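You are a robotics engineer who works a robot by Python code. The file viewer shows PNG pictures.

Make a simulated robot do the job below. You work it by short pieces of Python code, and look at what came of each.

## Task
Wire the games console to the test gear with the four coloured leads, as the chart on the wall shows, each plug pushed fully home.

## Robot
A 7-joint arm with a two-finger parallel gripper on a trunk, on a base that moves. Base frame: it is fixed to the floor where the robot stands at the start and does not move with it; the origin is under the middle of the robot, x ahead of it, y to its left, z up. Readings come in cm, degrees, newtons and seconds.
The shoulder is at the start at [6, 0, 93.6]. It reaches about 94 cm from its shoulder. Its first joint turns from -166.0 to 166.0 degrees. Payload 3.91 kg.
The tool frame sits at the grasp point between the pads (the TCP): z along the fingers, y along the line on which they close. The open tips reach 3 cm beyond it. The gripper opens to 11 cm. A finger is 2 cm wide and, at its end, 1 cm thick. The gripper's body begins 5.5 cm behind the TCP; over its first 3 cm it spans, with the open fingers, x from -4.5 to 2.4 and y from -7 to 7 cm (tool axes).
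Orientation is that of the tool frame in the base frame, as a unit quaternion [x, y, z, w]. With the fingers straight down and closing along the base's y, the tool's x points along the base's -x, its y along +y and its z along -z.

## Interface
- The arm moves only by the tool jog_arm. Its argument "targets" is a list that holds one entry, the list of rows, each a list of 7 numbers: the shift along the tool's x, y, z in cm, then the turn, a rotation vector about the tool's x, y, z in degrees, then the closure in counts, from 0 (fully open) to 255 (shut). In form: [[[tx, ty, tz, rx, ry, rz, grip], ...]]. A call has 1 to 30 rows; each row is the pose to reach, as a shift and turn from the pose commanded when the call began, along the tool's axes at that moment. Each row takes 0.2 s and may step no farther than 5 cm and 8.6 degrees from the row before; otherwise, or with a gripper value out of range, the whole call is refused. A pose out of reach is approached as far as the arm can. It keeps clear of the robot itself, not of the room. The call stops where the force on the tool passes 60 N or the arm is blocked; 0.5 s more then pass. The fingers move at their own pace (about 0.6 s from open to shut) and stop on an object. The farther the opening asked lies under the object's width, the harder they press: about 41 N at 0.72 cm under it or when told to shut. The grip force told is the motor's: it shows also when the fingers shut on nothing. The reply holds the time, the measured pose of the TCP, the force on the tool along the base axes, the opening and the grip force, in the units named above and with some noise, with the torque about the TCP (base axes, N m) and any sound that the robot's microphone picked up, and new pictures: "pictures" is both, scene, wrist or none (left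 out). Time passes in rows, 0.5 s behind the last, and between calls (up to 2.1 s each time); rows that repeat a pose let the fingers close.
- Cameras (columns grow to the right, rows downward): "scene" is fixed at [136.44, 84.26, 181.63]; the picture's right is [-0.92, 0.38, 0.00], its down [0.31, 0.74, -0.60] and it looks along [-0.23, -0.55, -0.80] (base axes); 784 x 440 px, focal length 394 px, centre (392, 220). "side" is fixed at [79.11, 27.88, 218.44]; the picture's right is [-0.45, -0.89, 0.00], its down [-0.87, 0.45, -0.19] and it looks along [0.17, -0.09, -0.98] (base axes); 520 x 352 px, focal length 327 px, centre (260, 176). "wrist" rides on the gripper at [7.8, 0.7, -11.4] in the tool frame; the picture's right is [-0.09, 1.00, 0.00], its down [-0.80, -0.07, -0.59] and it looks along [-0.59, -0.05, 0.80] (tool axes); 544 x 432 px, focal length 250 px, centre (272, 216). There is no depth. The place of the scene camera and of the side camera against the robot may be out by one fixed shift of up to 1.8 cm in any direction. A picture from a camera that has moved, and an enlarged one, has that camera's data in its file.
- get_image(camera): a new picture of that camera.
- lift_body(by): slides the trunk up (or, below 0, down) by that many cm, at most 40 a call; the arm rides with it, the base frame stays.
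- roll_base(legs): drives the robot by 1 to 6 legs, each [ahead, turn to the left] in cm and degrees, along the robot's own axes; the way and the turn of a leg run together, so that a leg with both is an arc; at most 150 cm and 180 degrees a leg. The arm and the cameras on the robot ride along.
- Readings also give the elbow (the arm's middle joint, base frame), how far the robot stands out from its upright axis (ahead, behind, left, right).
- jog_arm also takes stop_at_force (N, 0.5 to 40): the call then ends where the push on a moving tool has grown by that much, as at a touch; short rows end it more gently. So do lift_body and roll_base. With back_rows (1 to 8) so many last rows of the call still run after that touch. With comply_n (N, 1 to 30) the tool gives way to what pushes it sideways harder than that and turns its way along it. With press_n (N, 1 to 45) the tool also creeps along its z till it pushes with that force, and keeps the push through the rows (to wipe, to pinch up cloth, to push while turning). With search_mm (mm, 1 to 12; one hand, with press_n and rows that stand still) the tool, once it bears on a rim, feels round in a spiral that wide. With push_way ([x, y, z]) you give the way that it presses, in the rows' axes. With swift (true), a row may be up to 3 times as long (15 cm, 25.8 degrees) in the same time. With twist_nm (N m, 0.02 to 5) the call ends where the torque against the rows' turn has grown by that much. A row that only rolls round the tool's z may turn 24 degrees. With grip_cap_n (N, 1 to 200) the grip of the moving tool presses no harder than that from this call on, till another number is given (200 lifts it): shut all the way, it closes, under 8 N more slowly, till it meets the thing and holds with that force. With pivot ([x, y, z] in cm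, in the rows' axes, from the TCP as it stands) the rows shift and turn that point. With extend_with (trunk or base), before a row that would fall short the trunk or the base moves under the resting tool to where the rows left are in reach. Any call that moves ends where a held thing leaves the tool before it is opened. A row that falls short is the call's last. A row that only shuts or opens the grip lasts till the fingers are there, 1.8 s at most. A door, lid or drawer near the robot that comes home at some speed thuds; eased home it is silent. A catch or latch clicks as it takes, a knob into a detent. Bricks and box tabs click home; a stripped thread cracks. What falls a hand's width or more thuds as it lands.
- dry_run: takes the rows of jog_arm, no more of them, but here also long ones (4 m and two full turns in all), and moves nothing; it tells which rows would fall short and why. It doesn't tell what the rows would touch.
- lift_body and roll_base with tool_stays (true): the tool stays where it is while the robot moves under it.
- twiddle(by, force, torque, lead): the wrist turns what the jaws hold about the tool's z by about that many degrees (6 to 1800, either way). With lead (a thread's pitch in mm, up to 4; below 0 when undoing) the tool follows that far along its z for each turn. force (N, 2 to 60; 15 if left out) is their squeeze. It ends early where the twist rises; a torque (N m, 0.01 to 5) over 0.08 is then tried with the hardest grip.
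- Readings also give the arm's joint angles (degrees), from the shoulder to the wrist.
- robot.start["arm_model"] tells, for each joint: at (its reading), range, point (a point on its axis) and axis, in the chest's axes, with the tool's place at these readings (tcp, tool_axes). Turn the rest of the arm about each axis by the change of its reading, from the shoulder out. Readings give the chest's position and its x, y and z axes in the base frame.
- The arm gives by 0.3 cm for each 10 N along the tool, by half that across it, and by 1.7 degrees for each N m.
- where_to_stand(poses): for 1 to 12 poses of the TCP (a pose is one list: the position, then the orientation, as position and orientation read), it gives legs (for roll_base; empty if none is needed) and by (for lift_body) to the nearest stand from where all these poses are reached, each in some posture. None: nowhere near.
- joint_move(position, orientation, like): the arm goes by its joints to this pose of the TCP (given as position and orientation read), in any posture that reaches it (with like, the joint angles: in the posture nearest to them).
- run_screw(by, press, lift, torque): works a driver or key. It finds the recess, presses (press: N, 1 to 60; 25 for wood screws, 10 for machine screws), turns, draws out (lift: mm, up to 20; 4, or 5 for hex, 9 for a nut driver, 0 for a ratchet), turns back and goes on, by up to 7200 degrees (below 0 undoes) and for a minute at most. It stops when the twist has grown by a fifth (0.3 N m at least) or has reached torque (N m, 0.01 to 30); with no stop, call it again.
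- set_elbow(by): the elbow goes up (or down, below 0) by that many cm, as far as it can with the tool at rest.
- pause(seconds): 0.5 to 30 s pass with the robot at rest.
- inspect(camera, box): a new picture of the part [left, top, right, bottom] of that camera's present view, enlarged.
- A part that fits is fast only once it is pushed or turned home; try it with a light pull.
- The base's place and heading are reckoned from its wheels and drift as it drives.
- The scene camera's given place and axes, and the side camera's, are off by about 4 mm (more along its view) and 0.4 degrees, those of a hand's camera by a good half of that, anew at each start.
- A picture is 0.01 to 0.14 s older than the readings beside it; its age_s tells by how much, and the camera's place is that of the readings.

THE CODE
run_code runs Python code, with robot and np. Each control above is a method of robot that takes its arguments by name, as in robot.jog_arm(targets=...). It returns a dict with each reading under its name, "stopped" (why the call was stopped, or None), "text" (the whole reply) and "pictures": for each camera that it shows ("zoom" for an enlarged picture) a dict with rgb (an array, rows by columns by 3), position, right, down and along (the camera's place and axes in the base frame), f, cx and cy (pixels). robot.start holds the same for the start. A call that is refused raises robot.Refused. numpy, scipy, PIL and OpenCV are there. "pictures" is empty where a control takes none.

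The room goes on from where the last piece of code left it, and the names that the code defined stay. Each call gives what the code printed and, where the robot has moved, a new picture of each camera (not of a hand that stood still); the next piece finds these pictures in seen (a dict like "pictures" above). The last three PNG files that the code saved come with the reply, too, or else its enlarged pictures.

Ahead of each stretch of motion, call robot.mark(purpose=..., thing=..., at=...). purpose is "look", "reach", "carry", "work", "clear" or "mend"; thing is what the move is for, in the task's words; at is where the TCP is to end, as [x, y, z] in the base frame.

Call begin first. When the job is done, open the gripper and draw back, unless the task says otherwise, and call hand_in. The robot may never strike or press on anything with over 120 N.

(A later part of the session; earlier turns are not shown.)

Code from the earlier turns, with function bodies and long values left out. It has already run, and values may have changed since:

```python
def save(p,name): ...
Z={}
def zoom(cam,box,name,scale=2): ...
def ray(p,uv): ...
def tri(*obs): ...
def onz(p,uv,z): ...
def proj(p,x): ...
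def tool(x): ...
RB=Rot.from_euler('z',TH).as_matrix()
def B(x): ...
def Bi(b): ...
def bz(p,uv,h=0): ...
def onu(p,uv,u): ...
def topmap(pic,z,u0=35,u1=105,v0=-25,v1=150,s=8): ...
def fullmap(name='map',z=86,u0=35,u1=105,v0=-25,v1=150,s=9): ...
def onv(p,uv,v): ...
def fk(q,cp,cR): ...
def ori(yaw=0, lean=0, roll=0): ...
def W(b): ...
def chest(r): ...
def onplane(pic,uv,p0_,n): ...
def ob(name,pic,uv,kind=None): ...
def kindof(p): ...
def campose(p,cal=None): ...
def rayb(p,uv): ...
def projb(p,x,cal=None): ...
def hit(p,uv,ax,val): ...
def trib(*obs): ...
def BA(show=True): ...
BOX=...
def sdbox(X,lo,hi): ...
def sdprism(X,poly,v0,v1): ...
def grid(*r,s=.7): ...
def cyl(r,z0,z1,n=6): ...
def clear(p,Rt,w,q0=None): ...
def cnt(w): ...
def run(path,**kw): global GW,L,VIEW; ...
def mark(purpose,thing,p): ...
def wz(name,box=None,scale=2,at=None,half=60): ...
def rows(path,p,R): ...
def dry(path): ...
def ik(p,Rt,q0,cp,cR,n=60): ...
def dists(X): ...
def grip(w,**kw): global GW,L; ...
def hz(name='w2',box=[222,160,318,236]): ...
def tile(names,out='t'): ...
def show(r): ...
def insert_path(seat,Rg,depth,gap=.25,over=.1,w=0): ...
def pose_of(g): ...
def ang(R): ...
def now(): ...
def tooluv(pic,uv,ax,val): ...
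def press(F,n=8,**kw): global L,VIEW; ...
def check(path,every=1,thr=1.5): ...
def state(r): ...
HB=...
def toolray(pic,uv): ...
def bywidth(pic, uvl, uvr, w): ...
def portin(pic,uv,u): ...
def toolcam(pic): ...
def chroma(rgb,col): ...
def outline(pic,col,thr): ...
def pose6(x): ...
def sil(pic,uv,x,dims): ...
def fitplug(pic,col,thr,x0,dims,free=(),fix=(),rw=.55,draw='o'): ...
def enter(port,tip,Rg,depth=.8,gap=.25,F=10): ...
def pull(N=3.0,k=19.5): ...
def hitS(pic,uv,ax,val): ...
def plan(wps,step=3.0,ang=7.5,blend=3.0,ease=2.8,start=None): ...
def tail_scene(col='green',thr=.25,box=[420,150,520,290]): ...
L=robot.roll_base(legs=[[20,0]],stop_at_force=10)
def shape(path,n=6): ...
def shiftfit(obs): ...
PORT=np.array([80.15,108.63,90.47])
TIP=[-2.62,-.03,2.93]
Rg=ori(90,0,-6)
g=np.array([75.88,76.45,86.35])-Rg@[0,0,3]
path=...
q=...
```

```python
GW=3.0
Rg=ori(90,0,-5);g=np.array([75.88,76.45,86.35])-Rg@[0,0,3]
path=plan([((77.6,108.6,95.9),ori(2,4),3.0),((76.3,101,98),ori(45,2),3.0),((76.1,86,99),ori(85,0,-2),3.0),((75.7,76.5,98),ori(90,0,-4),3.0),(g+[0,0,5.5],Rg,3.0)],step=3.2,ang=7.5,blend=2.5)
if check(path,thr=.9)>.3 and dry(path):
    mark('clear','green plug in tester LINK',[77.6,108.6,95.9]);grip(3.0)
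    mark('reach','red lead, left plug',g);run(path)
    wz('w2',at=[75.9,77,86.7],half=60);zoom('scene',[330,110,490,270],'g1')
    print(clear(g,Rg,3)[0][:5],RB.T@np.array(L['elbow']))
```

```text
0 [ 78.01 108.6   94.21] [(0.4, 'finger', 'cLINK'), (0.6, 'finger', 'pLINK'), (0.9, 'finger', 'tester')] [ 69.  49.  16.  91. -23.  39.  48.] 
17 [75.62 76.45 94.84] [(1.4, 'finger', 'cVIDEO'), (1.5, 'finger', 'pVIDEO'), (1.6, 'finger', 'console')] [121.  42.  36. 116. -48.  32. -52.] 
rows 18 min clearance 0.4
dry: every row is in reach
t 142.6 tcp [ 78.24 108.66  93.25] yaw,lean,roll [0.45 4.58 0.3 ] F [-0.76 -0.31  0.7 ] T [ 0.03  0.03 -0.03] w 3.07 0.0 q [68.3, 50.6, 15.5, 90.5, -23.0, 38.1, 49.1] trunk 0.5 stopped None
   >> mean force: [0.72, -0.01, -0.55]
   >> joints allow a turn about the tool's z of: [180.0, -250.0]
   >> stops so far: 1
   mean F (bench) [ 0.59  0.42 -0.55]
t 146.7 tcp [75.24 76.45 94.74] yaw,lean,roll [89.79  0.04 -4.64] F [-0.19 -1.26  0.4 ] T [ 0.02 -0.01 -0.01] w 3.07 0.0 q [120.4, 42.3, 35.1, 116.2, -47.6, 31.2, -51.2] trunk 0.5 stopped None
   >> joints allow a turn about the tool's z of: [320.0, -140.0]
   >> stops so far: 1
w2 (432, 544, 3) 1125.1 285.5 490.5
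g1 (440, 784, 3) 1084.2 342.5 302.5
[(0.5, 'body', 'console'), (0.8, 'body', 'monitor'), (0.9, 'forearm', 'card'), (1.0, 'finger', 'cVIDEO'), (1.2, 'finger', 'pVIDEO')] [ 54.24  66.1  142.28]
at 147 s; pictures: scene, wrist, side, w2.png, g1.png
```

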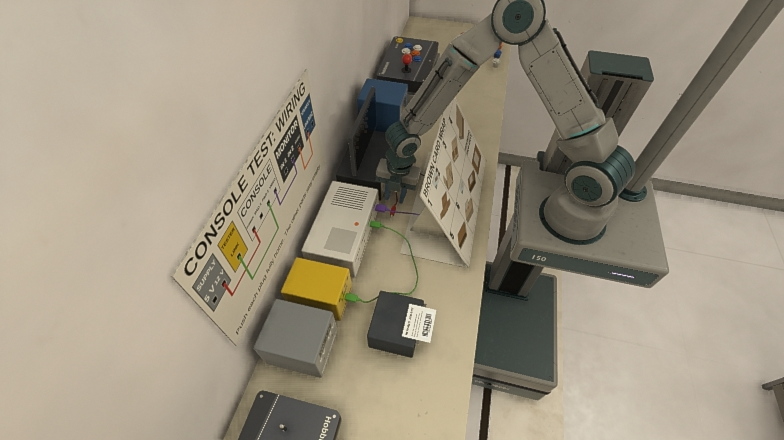

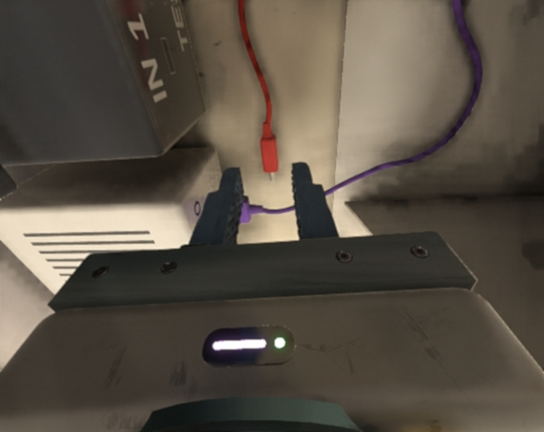

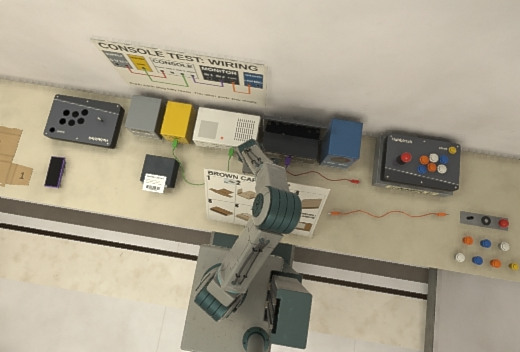

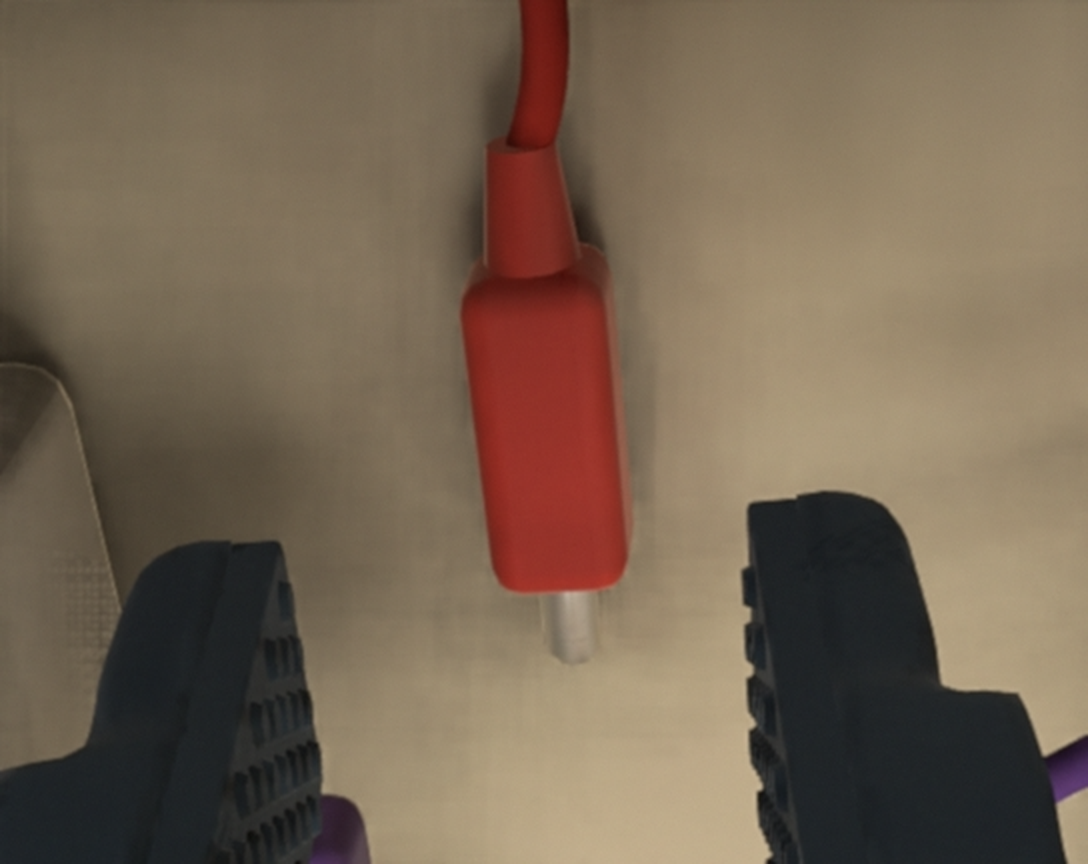

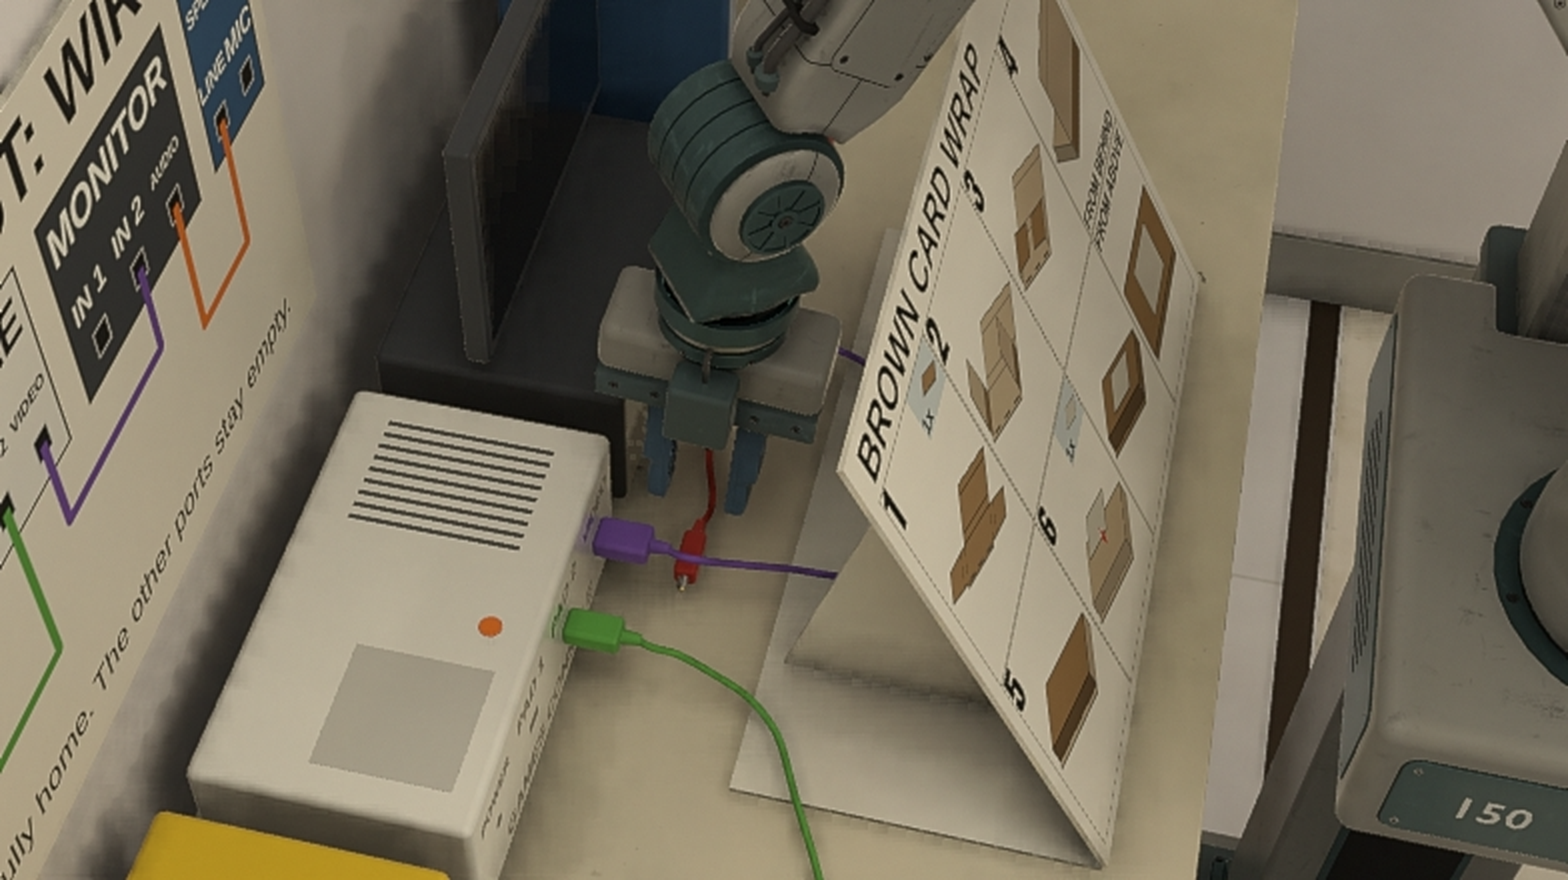

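```python
Z['reA_above']=Z['w2']
a=hitS('w2',(523,143),2,86.65);t=hitS('w2',(573,655),2,86.65)
d=(t-a);d/=np.linalg.norm(d);yaw=np.degrees(np.arctan2(d[1],d[0]));print(a,t,yaw)
p,R=state(L);cR_=R.T@(t-2.45*d-p)
x,dR=fitplug('w2','red',.45,[*cR_,-4.6,0,0],[3,1.4,1.4,.3],free=(0,1,2,3),fix=(2,4),draw=None)
Rg=ori(yaw,0,-5);g=t-2.9*d;g[2]=86.35;g=g-Rg@[0,0,3];print(g)
path=plan([(g,Rg,3.0)],step=.8,blend=1);check(path,thr=.8)
run(path,stop_at_force=5)
wz('reA_open',HB)
if not L['stopped']: grip(0)
wz('reA_grip',HB)
```

```text
[75.8  74.35 86.65] [75.83 79.22 86.65] 89.661391502395
w2 centre [-0.34  0.06  8.11] rot xyz [ 0.39 -0.   -0.48] dims [2.84 1.24 1.66 0.29] n 125 rms 0.008
[75.55 76.32 89.34]
7 [75.53 76.33 89.61] [(0.7, 'body', 'console'), (1.0, 'body', 'monitor'), (1.0, 'forearm', 'card')] [116.  48.  29. 115. -53.  25. -47.] 
8 [75.55 76.32 89.34] [(0.5, 'body', 'console'), (0.8, 'body', 'monitor'), (0.9, 'forearm', 'card')] [116.  48.  28. 115. -53.  25. -46.] 
rows 9 min clearance 0.5
t 149.5 tcp [75.67 76.32 89.53] yaw,lean,roll [89.76  0.24 -5.17] F [-0.07 -0.92  0.  ] T [-0.02  0.01  0.01] w 3.07 0.1 q [115.4, 47.8, 28.4, 115.1, -53.7, 25.0, -45.8] trunk 0.5 stopped None
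   >> joints allow a turn about the tool's z of: [320.0, -140.0]
   >> stops so far: 1
reA_open (432, 544, 3) 1333.5 266.7 298.7
t 150.1 tcp [75.63 76.24 89.54] yaw,lean,roll [89.79 -0.11 -5.4 ] F [ 0.6  -0.31  0.3 ] T [ 0.01 -0.01  0.01] w 1.2 40.7 q [115.0, 47.6, 27.9, 115.2, -54.1, 24.7, -45.3] trunk 0.5 stopped None
   >> mean force: [-0.25, -0.09, -0.13]
   >> joints allow a turn about the tool's z of: [320.0, -140.0]
   >> stops so far: 1
   mean F (bench) [-0.15 -0.22 -0.13]
reA_grip (432, 544, 3) 1333.5 266.7 298.7
at 150 s; pictures: scene, wrist, side, reA_open.png, reA_grip.png
```

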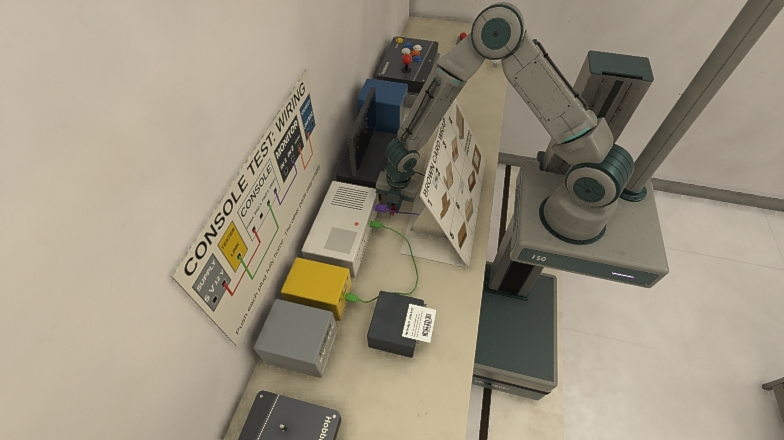

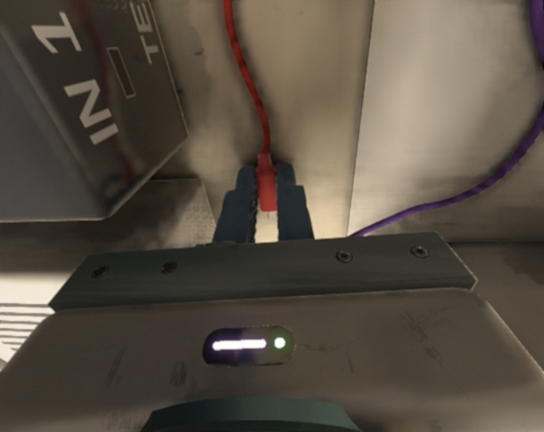

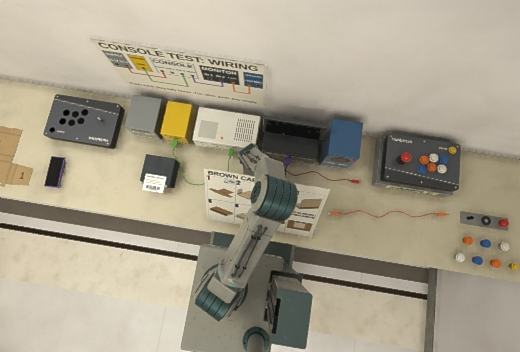

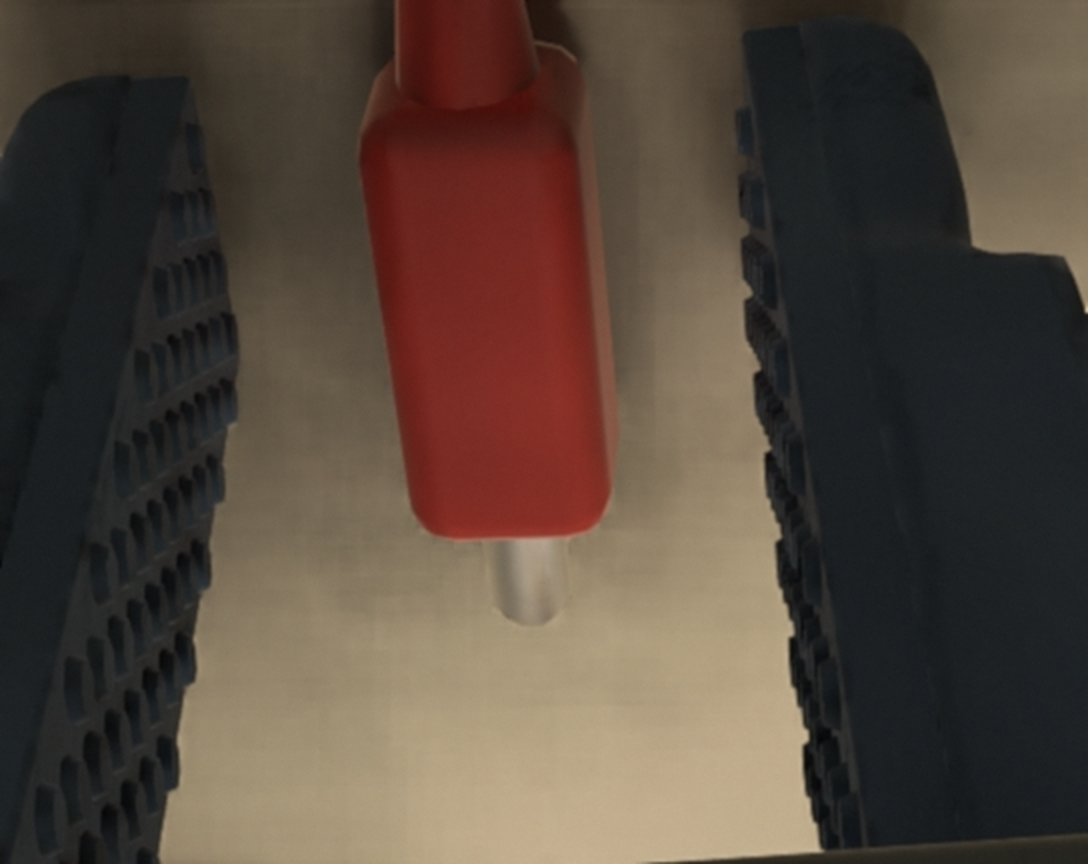

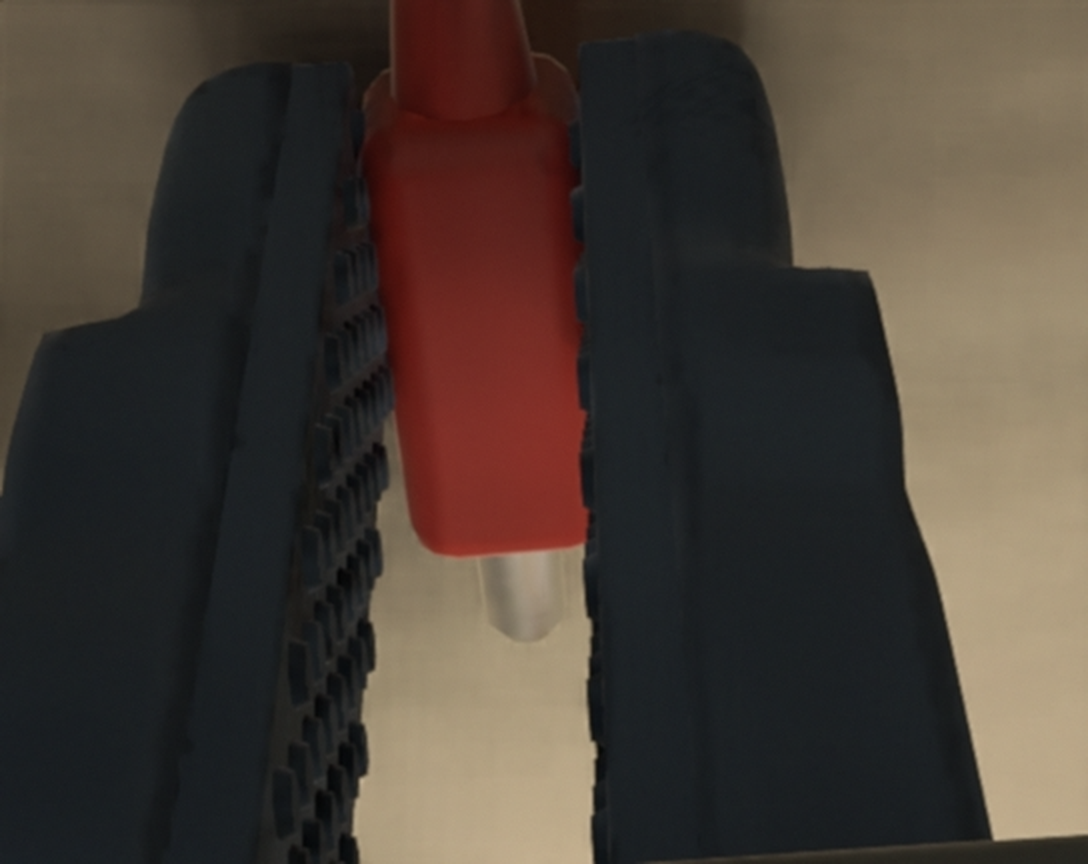

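```python
x,dR=fitplug('reA_open','red',.33,[-.4,0,2.9,-5.2,0,0],[3,1.3,1.3,.28],free=(0,1,3),fix=(2,3,4),draw=None)
p,R=state(L)
path=plan([((75.4,74.4,92.3),ori(90,0,-5)),((75.4,74.3,97),ori(90,0,-3)),((75.5,80,113),ori(90,0,0)),((75.5,80,124),ori(88))],step=3,ang=7,blend=2,ease=2.8)
# slow through the lift-off of the free end, without a stop
path=path[:-2];z=path[-1][0][2]
for dz in [2.4,1.8,1.3,1,1,1,1,1,1.3,1.8,2,1.6,.8]:
    z+=dz;path.append((np.array([75.5,80,z]),ori(88),0))
if check(path,thr=1)>.6 and dry(path):
    mark('carry','red lead to console POWER',path[-1][0]);run(path)
    zoom('scene',[340,0,500,260],'g1')
    for i in range(4):
        r,g_,uv=tail_scene('red',.45,[370,130,440,230]);print(hit(g_,uv,2,z-41.5))
```

```text
reA_open centre [-0.57  0.02  2.9 ] rot xyz [-5.2  -0.   -0.85] dims [2.92 1.25 1.3  0.26] n 186 rms 0.013
24 [ 75.5   80.   138.82] [(13.6, 'body', 'wall'), (14.4, 'wrist', 'wall'), (14.9, 'neck', 'wall')] [129.  21.  60.  71. -18.  98. -71.] 
rows 25 min clearance 1.1
dry: every row is in reach
t 155.3 tcp [ 75.65  80.07 138.77] yaw,lean,roll [87.98  0.34  0.35] F [ 0.46 -0.28 -0.1 ] T [-0.   -0.03  0.  ] w 1.17 41.4 q [128.6, 21.2, 59.9, 70.9, -18.0, 97.9, -70.7] trunk 0.5 stopped None
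   >> joints allow a turn about the tool's z of: [250.0, -120.0]
   >> stops so far: 1
g1 (440, 784, 3) 667.2 344.6 372.3
[75.44 71.21 97.32]
[75.48 77.78 97.32]
[76.06 76.58 97.32]
[75.66 71.37 97.32]
at 159 s; pictures: scene, wrist, side, g1.png
```

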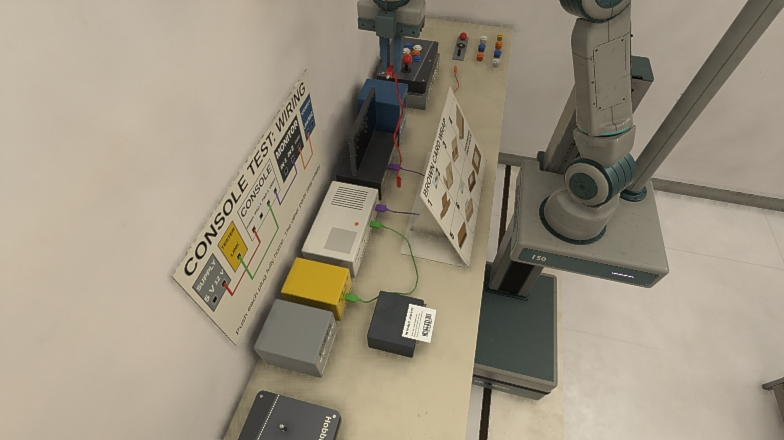

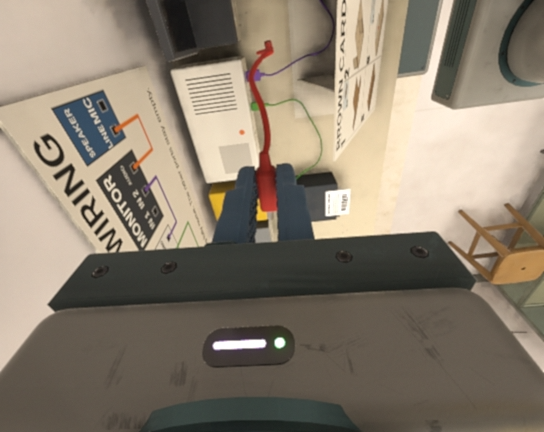

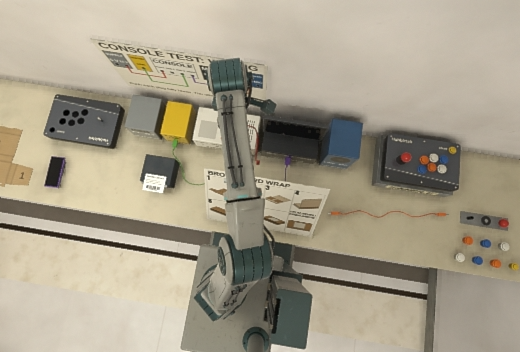

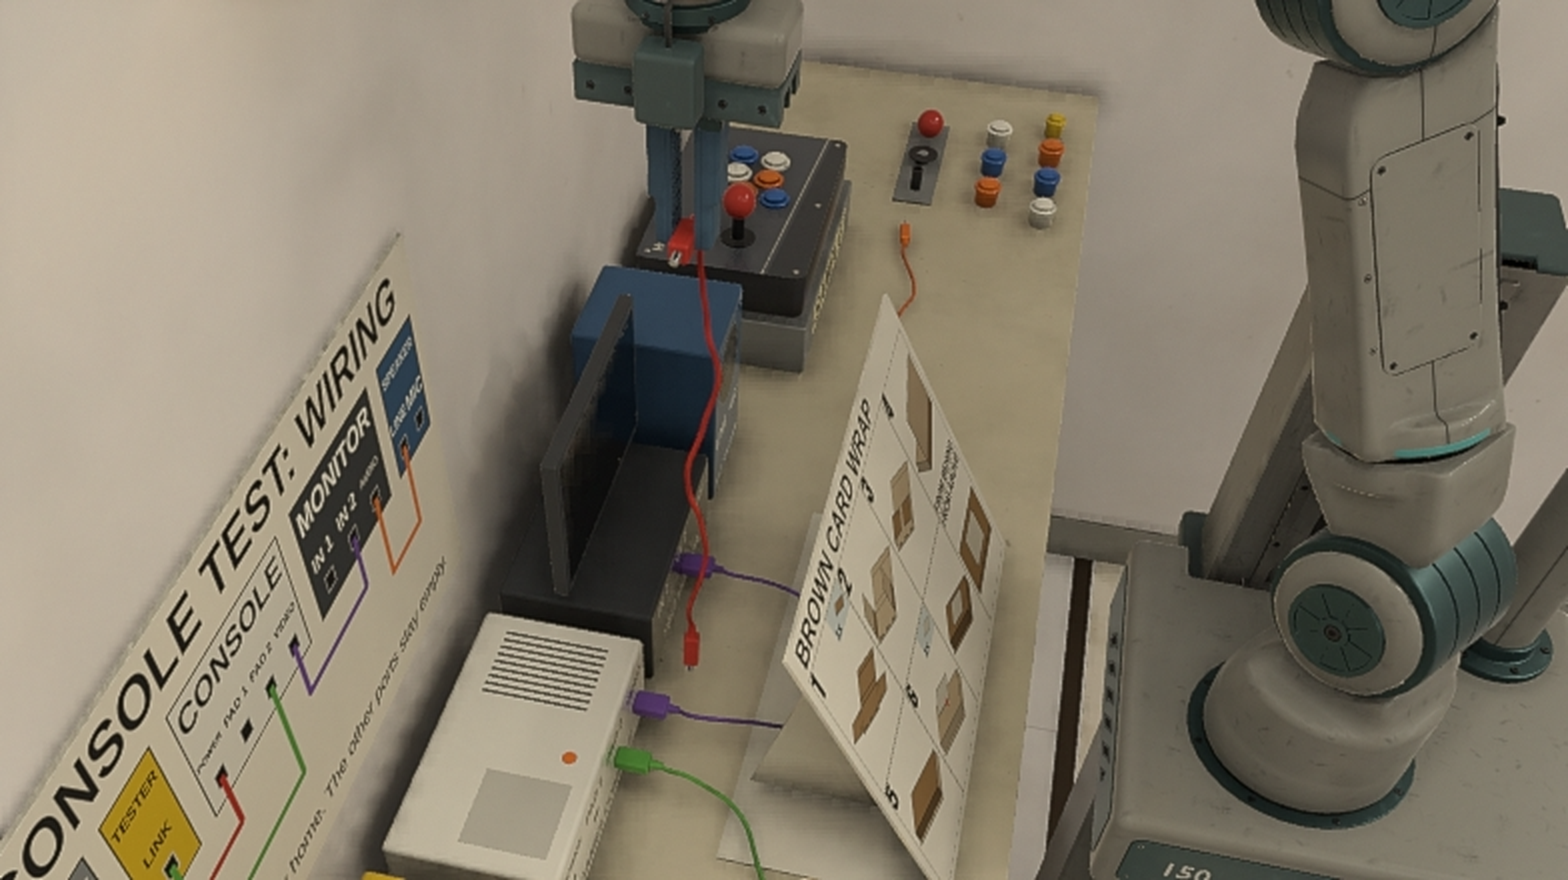

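```python
path=shape(plan([((75,99,141),ori(55,4,3)),((70,115,141),ori(2,7,9)),((67,126,138),ori(-35,5,15)),((69,127.5,131.5),ori(-48,3,14))],step=3.5,ang=7.5,blend=5,ease=1.5))
if check(path)>1.5 and dry(path):
    mark('carry','red lead to console POWER',[76.4,97.65,93.3]);run(path)
    for i in range(3):
        r,g_,uv=tail_scene('red',.45,box=[330,370,450,440]);print(hit(g_,uv,2,90))
    zoom('scene',[290,290,470,440],'g1');zoom('side',[70,120,190,210],'g2')
```

```text
25 [ 69.  127.5 131.5] [(21.3, 'body', 'wall'), (22.9, 'motor', 'wall'), (23.2, 'finger', 'wall')] [ 53.  36.  31.  54. -25.  82. 110.] 
rows 26 min clearance 13.2
dry: every row is in reach
t 170.2 tcp [ 69.35 127.42 131.11] yaw,lean,roll [-48.09   3.47  13.83] F [ 0.44  0.08 -0.8 ] T [-0.03 -0.04 -0.01] w 1.17 41.1 q [52.4, 36.8, 30.6, 52.6, -25.7, 82.7, 110.5] trunk 0.5 stopped None
   >> joints allow a turn about the tool's z of: [70.0, -290.0]
   >> stops so far: 1
[ 66.01 131.96  90.  ]
[ 65.87 132.59  90.  ]
[ 65.88 132.58  90.  ]
g1 (440, 784, 3) 1156.5 427.2 -205.3
g2 (352, 520, 3) 1278.8 768.4 219.0
at 171 s; pictures: scene, wrist, side, g1.png, g2.png
```

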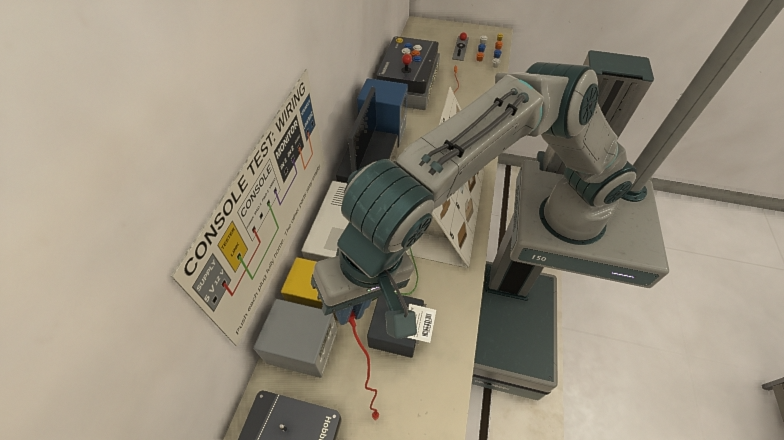

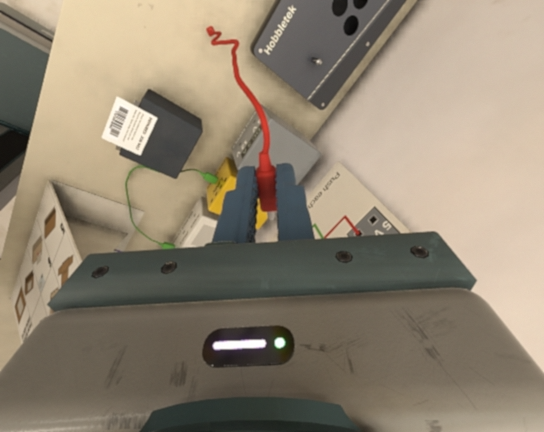

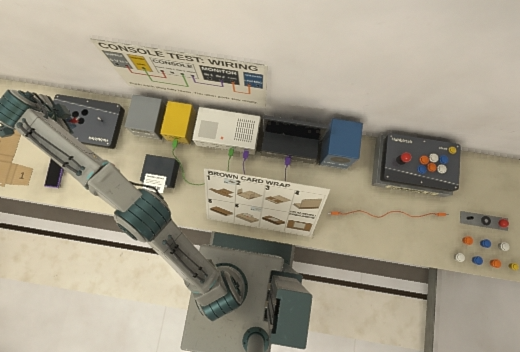

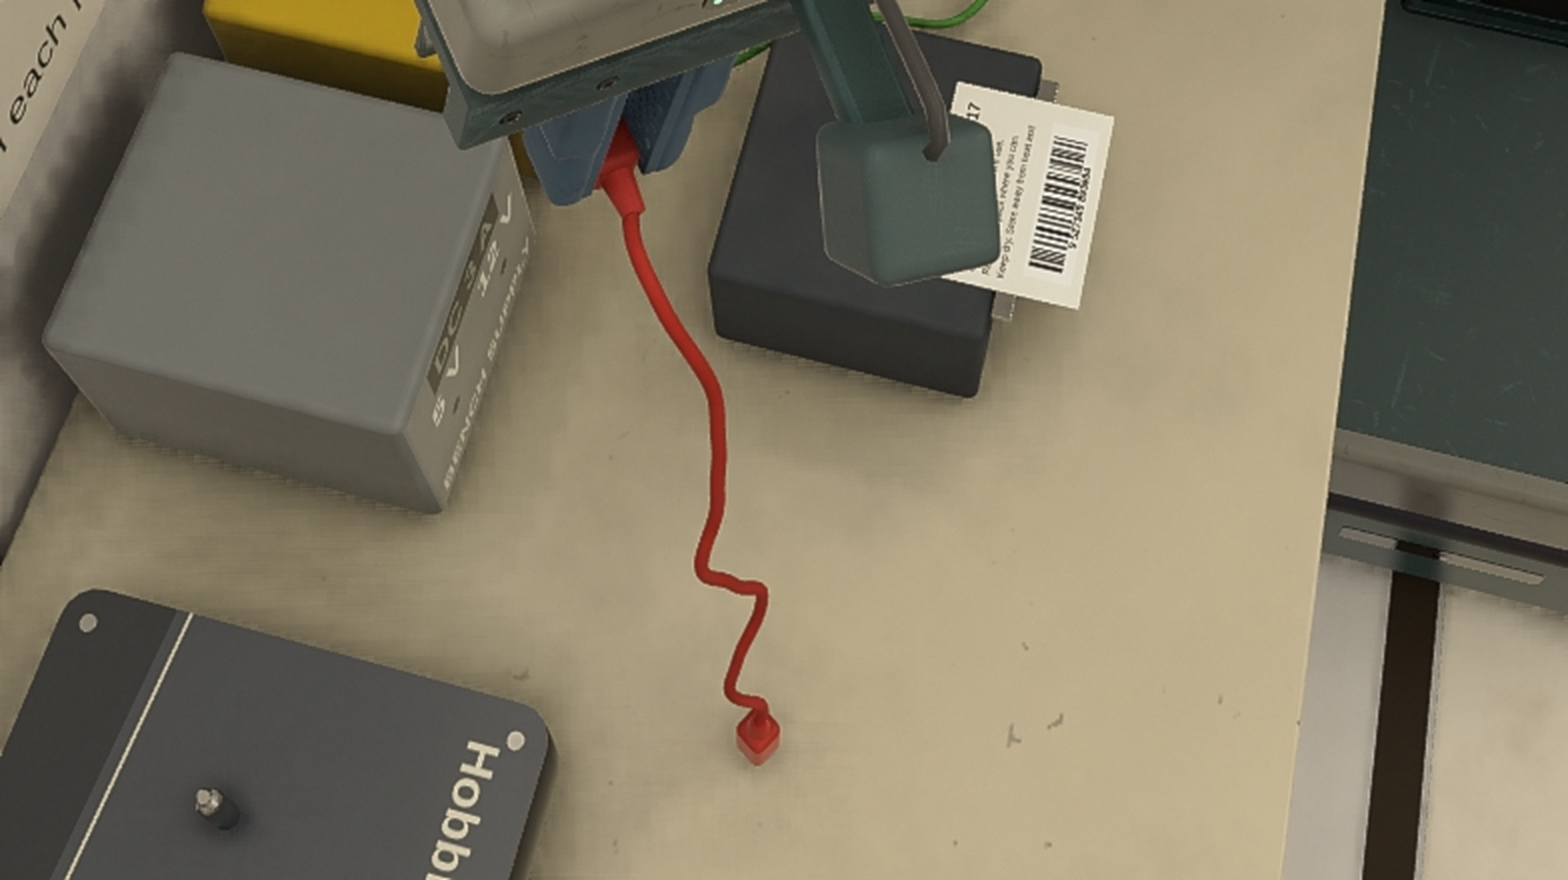

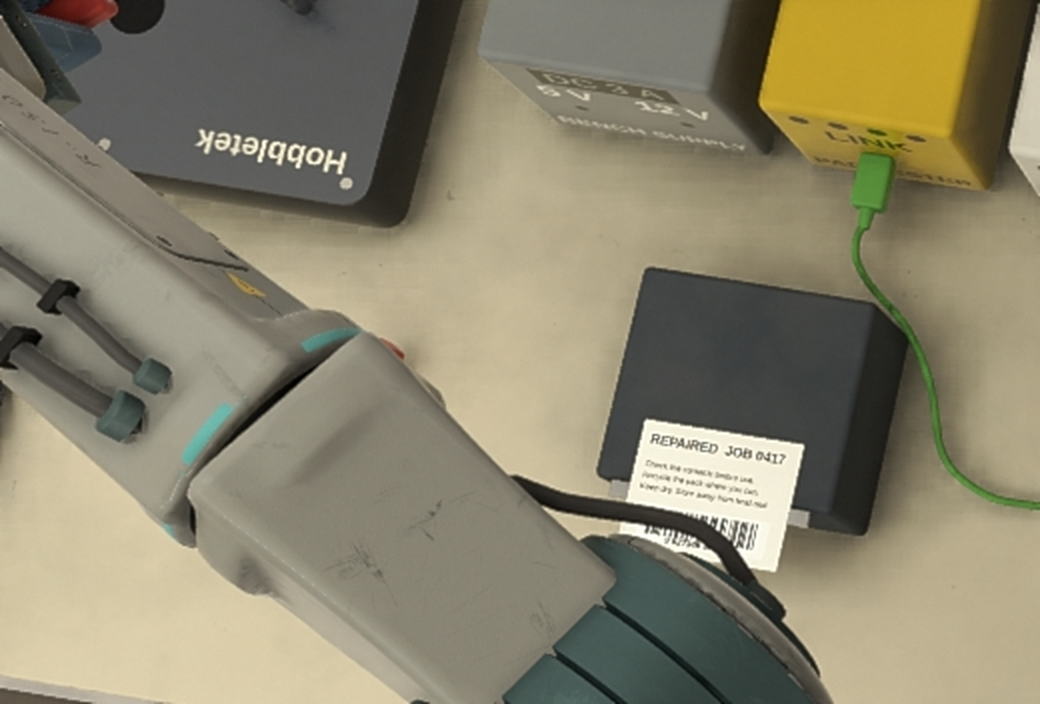

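```python
path=plan([((76.5,122,126),ori(-52,3,14)),((78.5,109.5,115),ori(-72,2,6)),((77.2,101.5,104),ori(-72,0,0)),((76.2,98.6,96.3),ori(-42,0)),((76.3,97.65,93.35),ori(0,.3))],step=2.6,ang=6.5,blend=3)
if check(path)>1.0 and dry(path):
    run(path)
    wz('v33b',[330,120,544,290]);wz('v33',HB);zoom('scene',[290,230,470,440],'g1')
```

```text
28 [76.3  97.65 93.35] [(2.5, 'body', 'tester'), (2.9, 'finger', 'console'), (4.3, 'body', 'console')] [ 94.  49.  35. 103. -41.  40.  54.] 
rows 29 min clearance 2.0
dry: every row is in reach
t 177.5 tcp [76.25 97.72 93.33] yaw,lean,roll [0.09 0.41 0.4 ] F [-0.55 -0.77 -1.2 ] T [ 0.01 -0.03 -0.02] w 1.17 41.6 q [93.4, 49.7, 34.8, 103.0, -41.7, 40.5, 55.0] trunk 0.5 stopped None
   >> joints allow a turn about the tool's z of: [200.0, -240.0]
   >> stops so far: 1
v33b (432, 544, 3) 635.4 -147.2 244.0
v33 (432, 544, 3) 1333.5 266.7 298.7
g1 (440, 784, 3) 826.1 417.1 -21.0
at 178 s; pictures: scene, wrist, side, v33b.png, v33.png, g1.png
```

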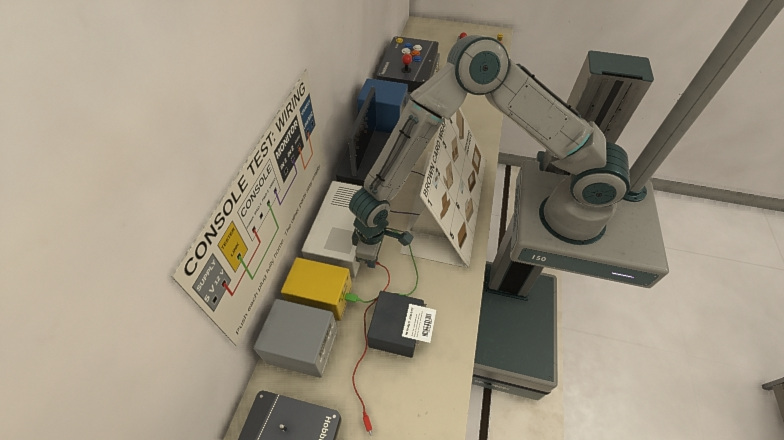

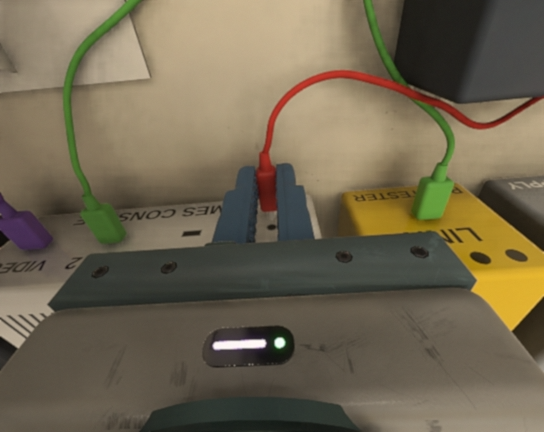

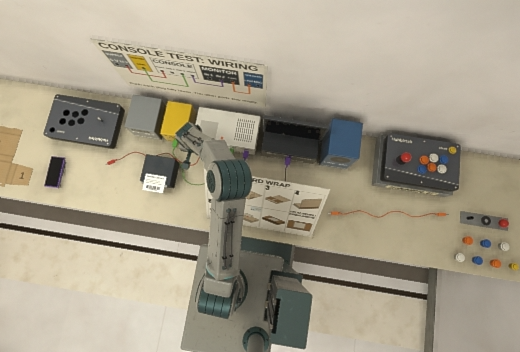

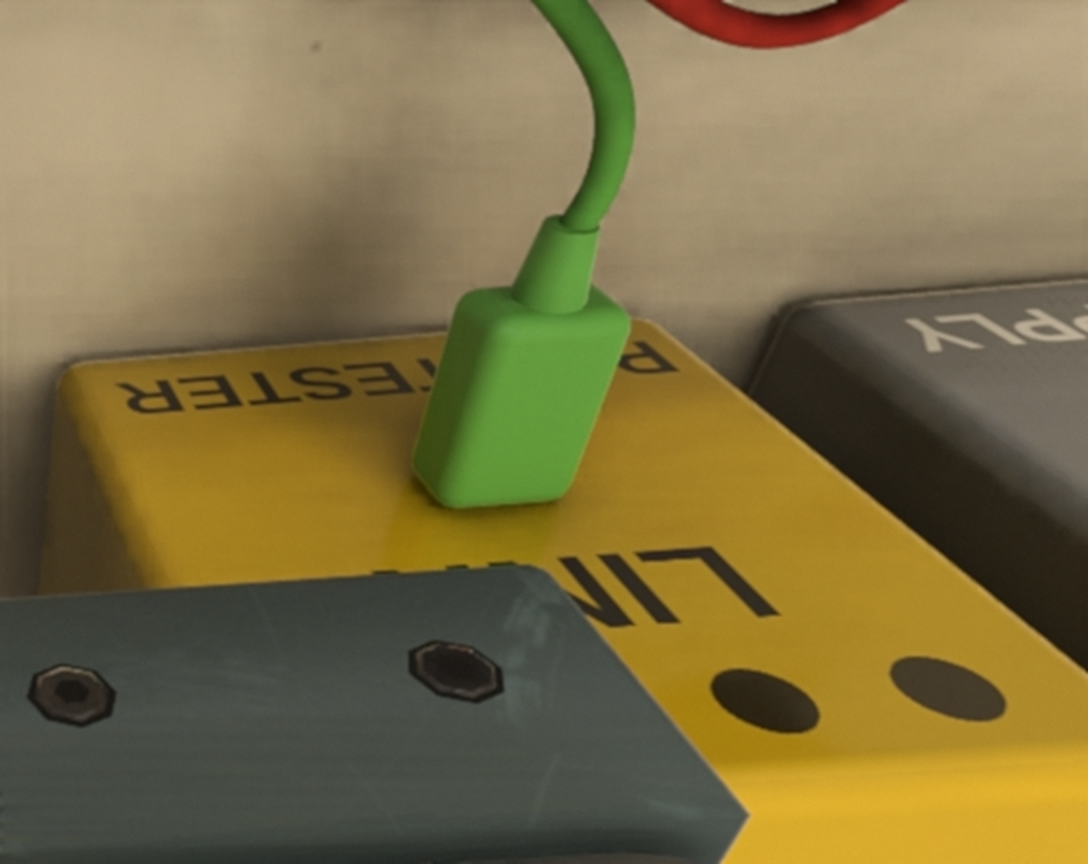

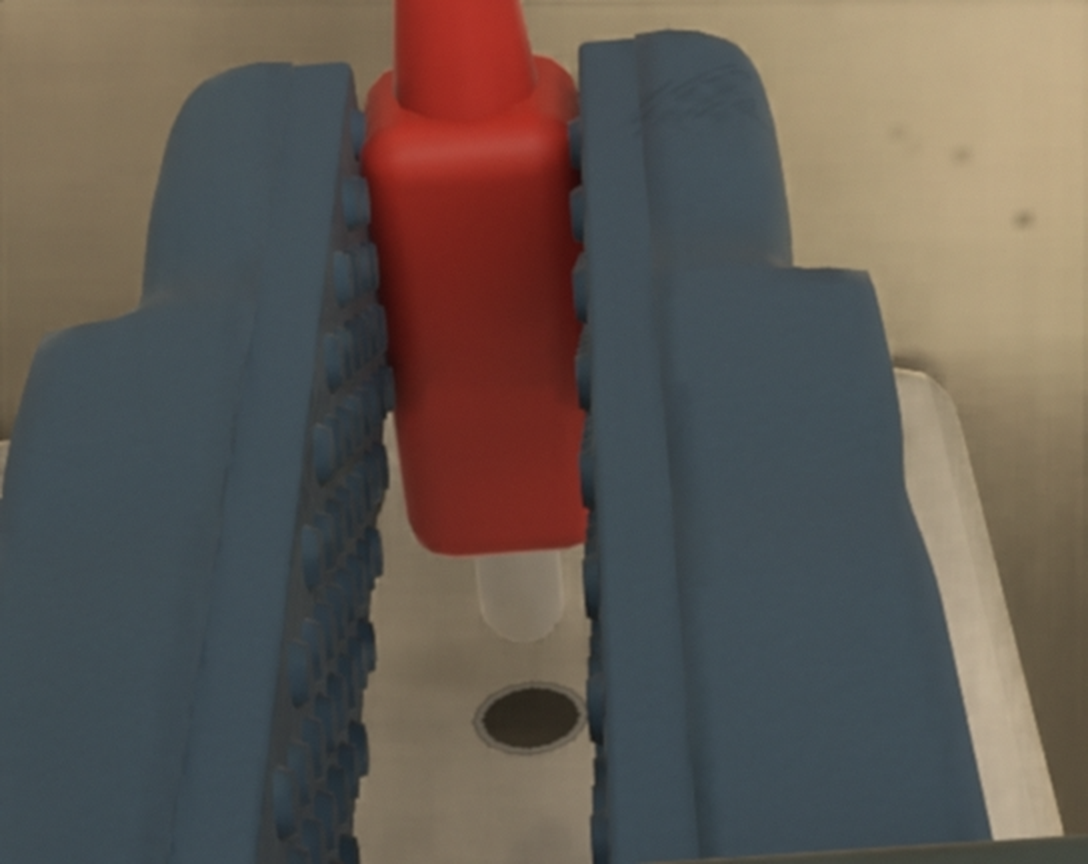

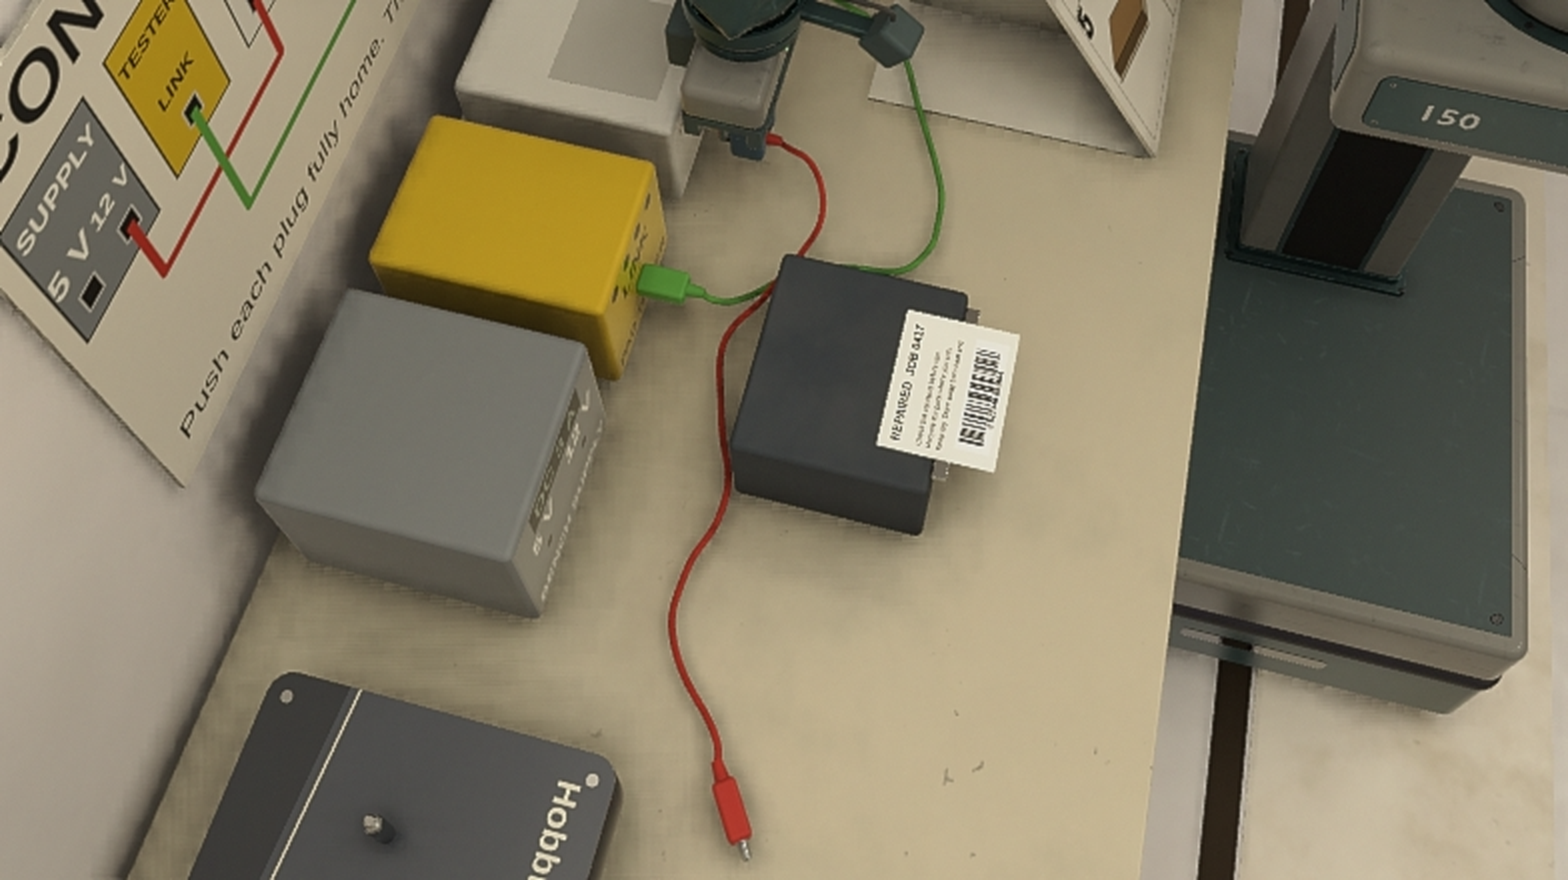

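```python
p,R=state(L)
pa=hitS('v33',(531,718),2,90.45);pb=hitS('v33',(531,718),0,80.22);print(pa,pb)
t=tooluv('v33',(527,642),2,2.66);TIP=t+[0,0,.17];print(TIP,p+R@TIP)
PORT=(pa+pb)/2
if abs(pa[0]-pb[0])<.25:
    mark('work','red plug into console POWER',[78.2,97.65,93.3])
    enter(PORT,TIP,ori(-.1,.5))
    wz('w2',HB)
```

```text
[80.15 97.69 90.45] [80.22 97.69 90.37]
[-3.03 -0.    2.83] [79.31 97.74 90.52]
12 [77.93 97.7  93.21] [(1.3, 'finger', 'console'), (1.9, 'body', 'tester'), (3.8, 'finger', 'tester')] [ 94.  51.  35. 100. -41.  42.  53.] 
rows 13 min clearance 1.3
t 180.4 tcp [77.6  97.7  93.24] yaw,lean,roll [-0.09  0.07 -0.29] F [-6.79 -0.9   0.3 ] T [-0.07  0.16 -0.09] w 1.17 41.1 q [92.8, 51.2, 34.4, 99.6, -40.9, 42.8, 53.4] trunk 0.5 stopped None
   >> joints allow a turn about the tool's z of: [200.0, -240.0]
   >> stops so far: 1
tip - port [ 0.45 -0.02  0.  ]
w2 (432, 544, 3) 1333.5 266.7 298.7
at 180 s; pictures: scene, wrist, side, w2.png
```

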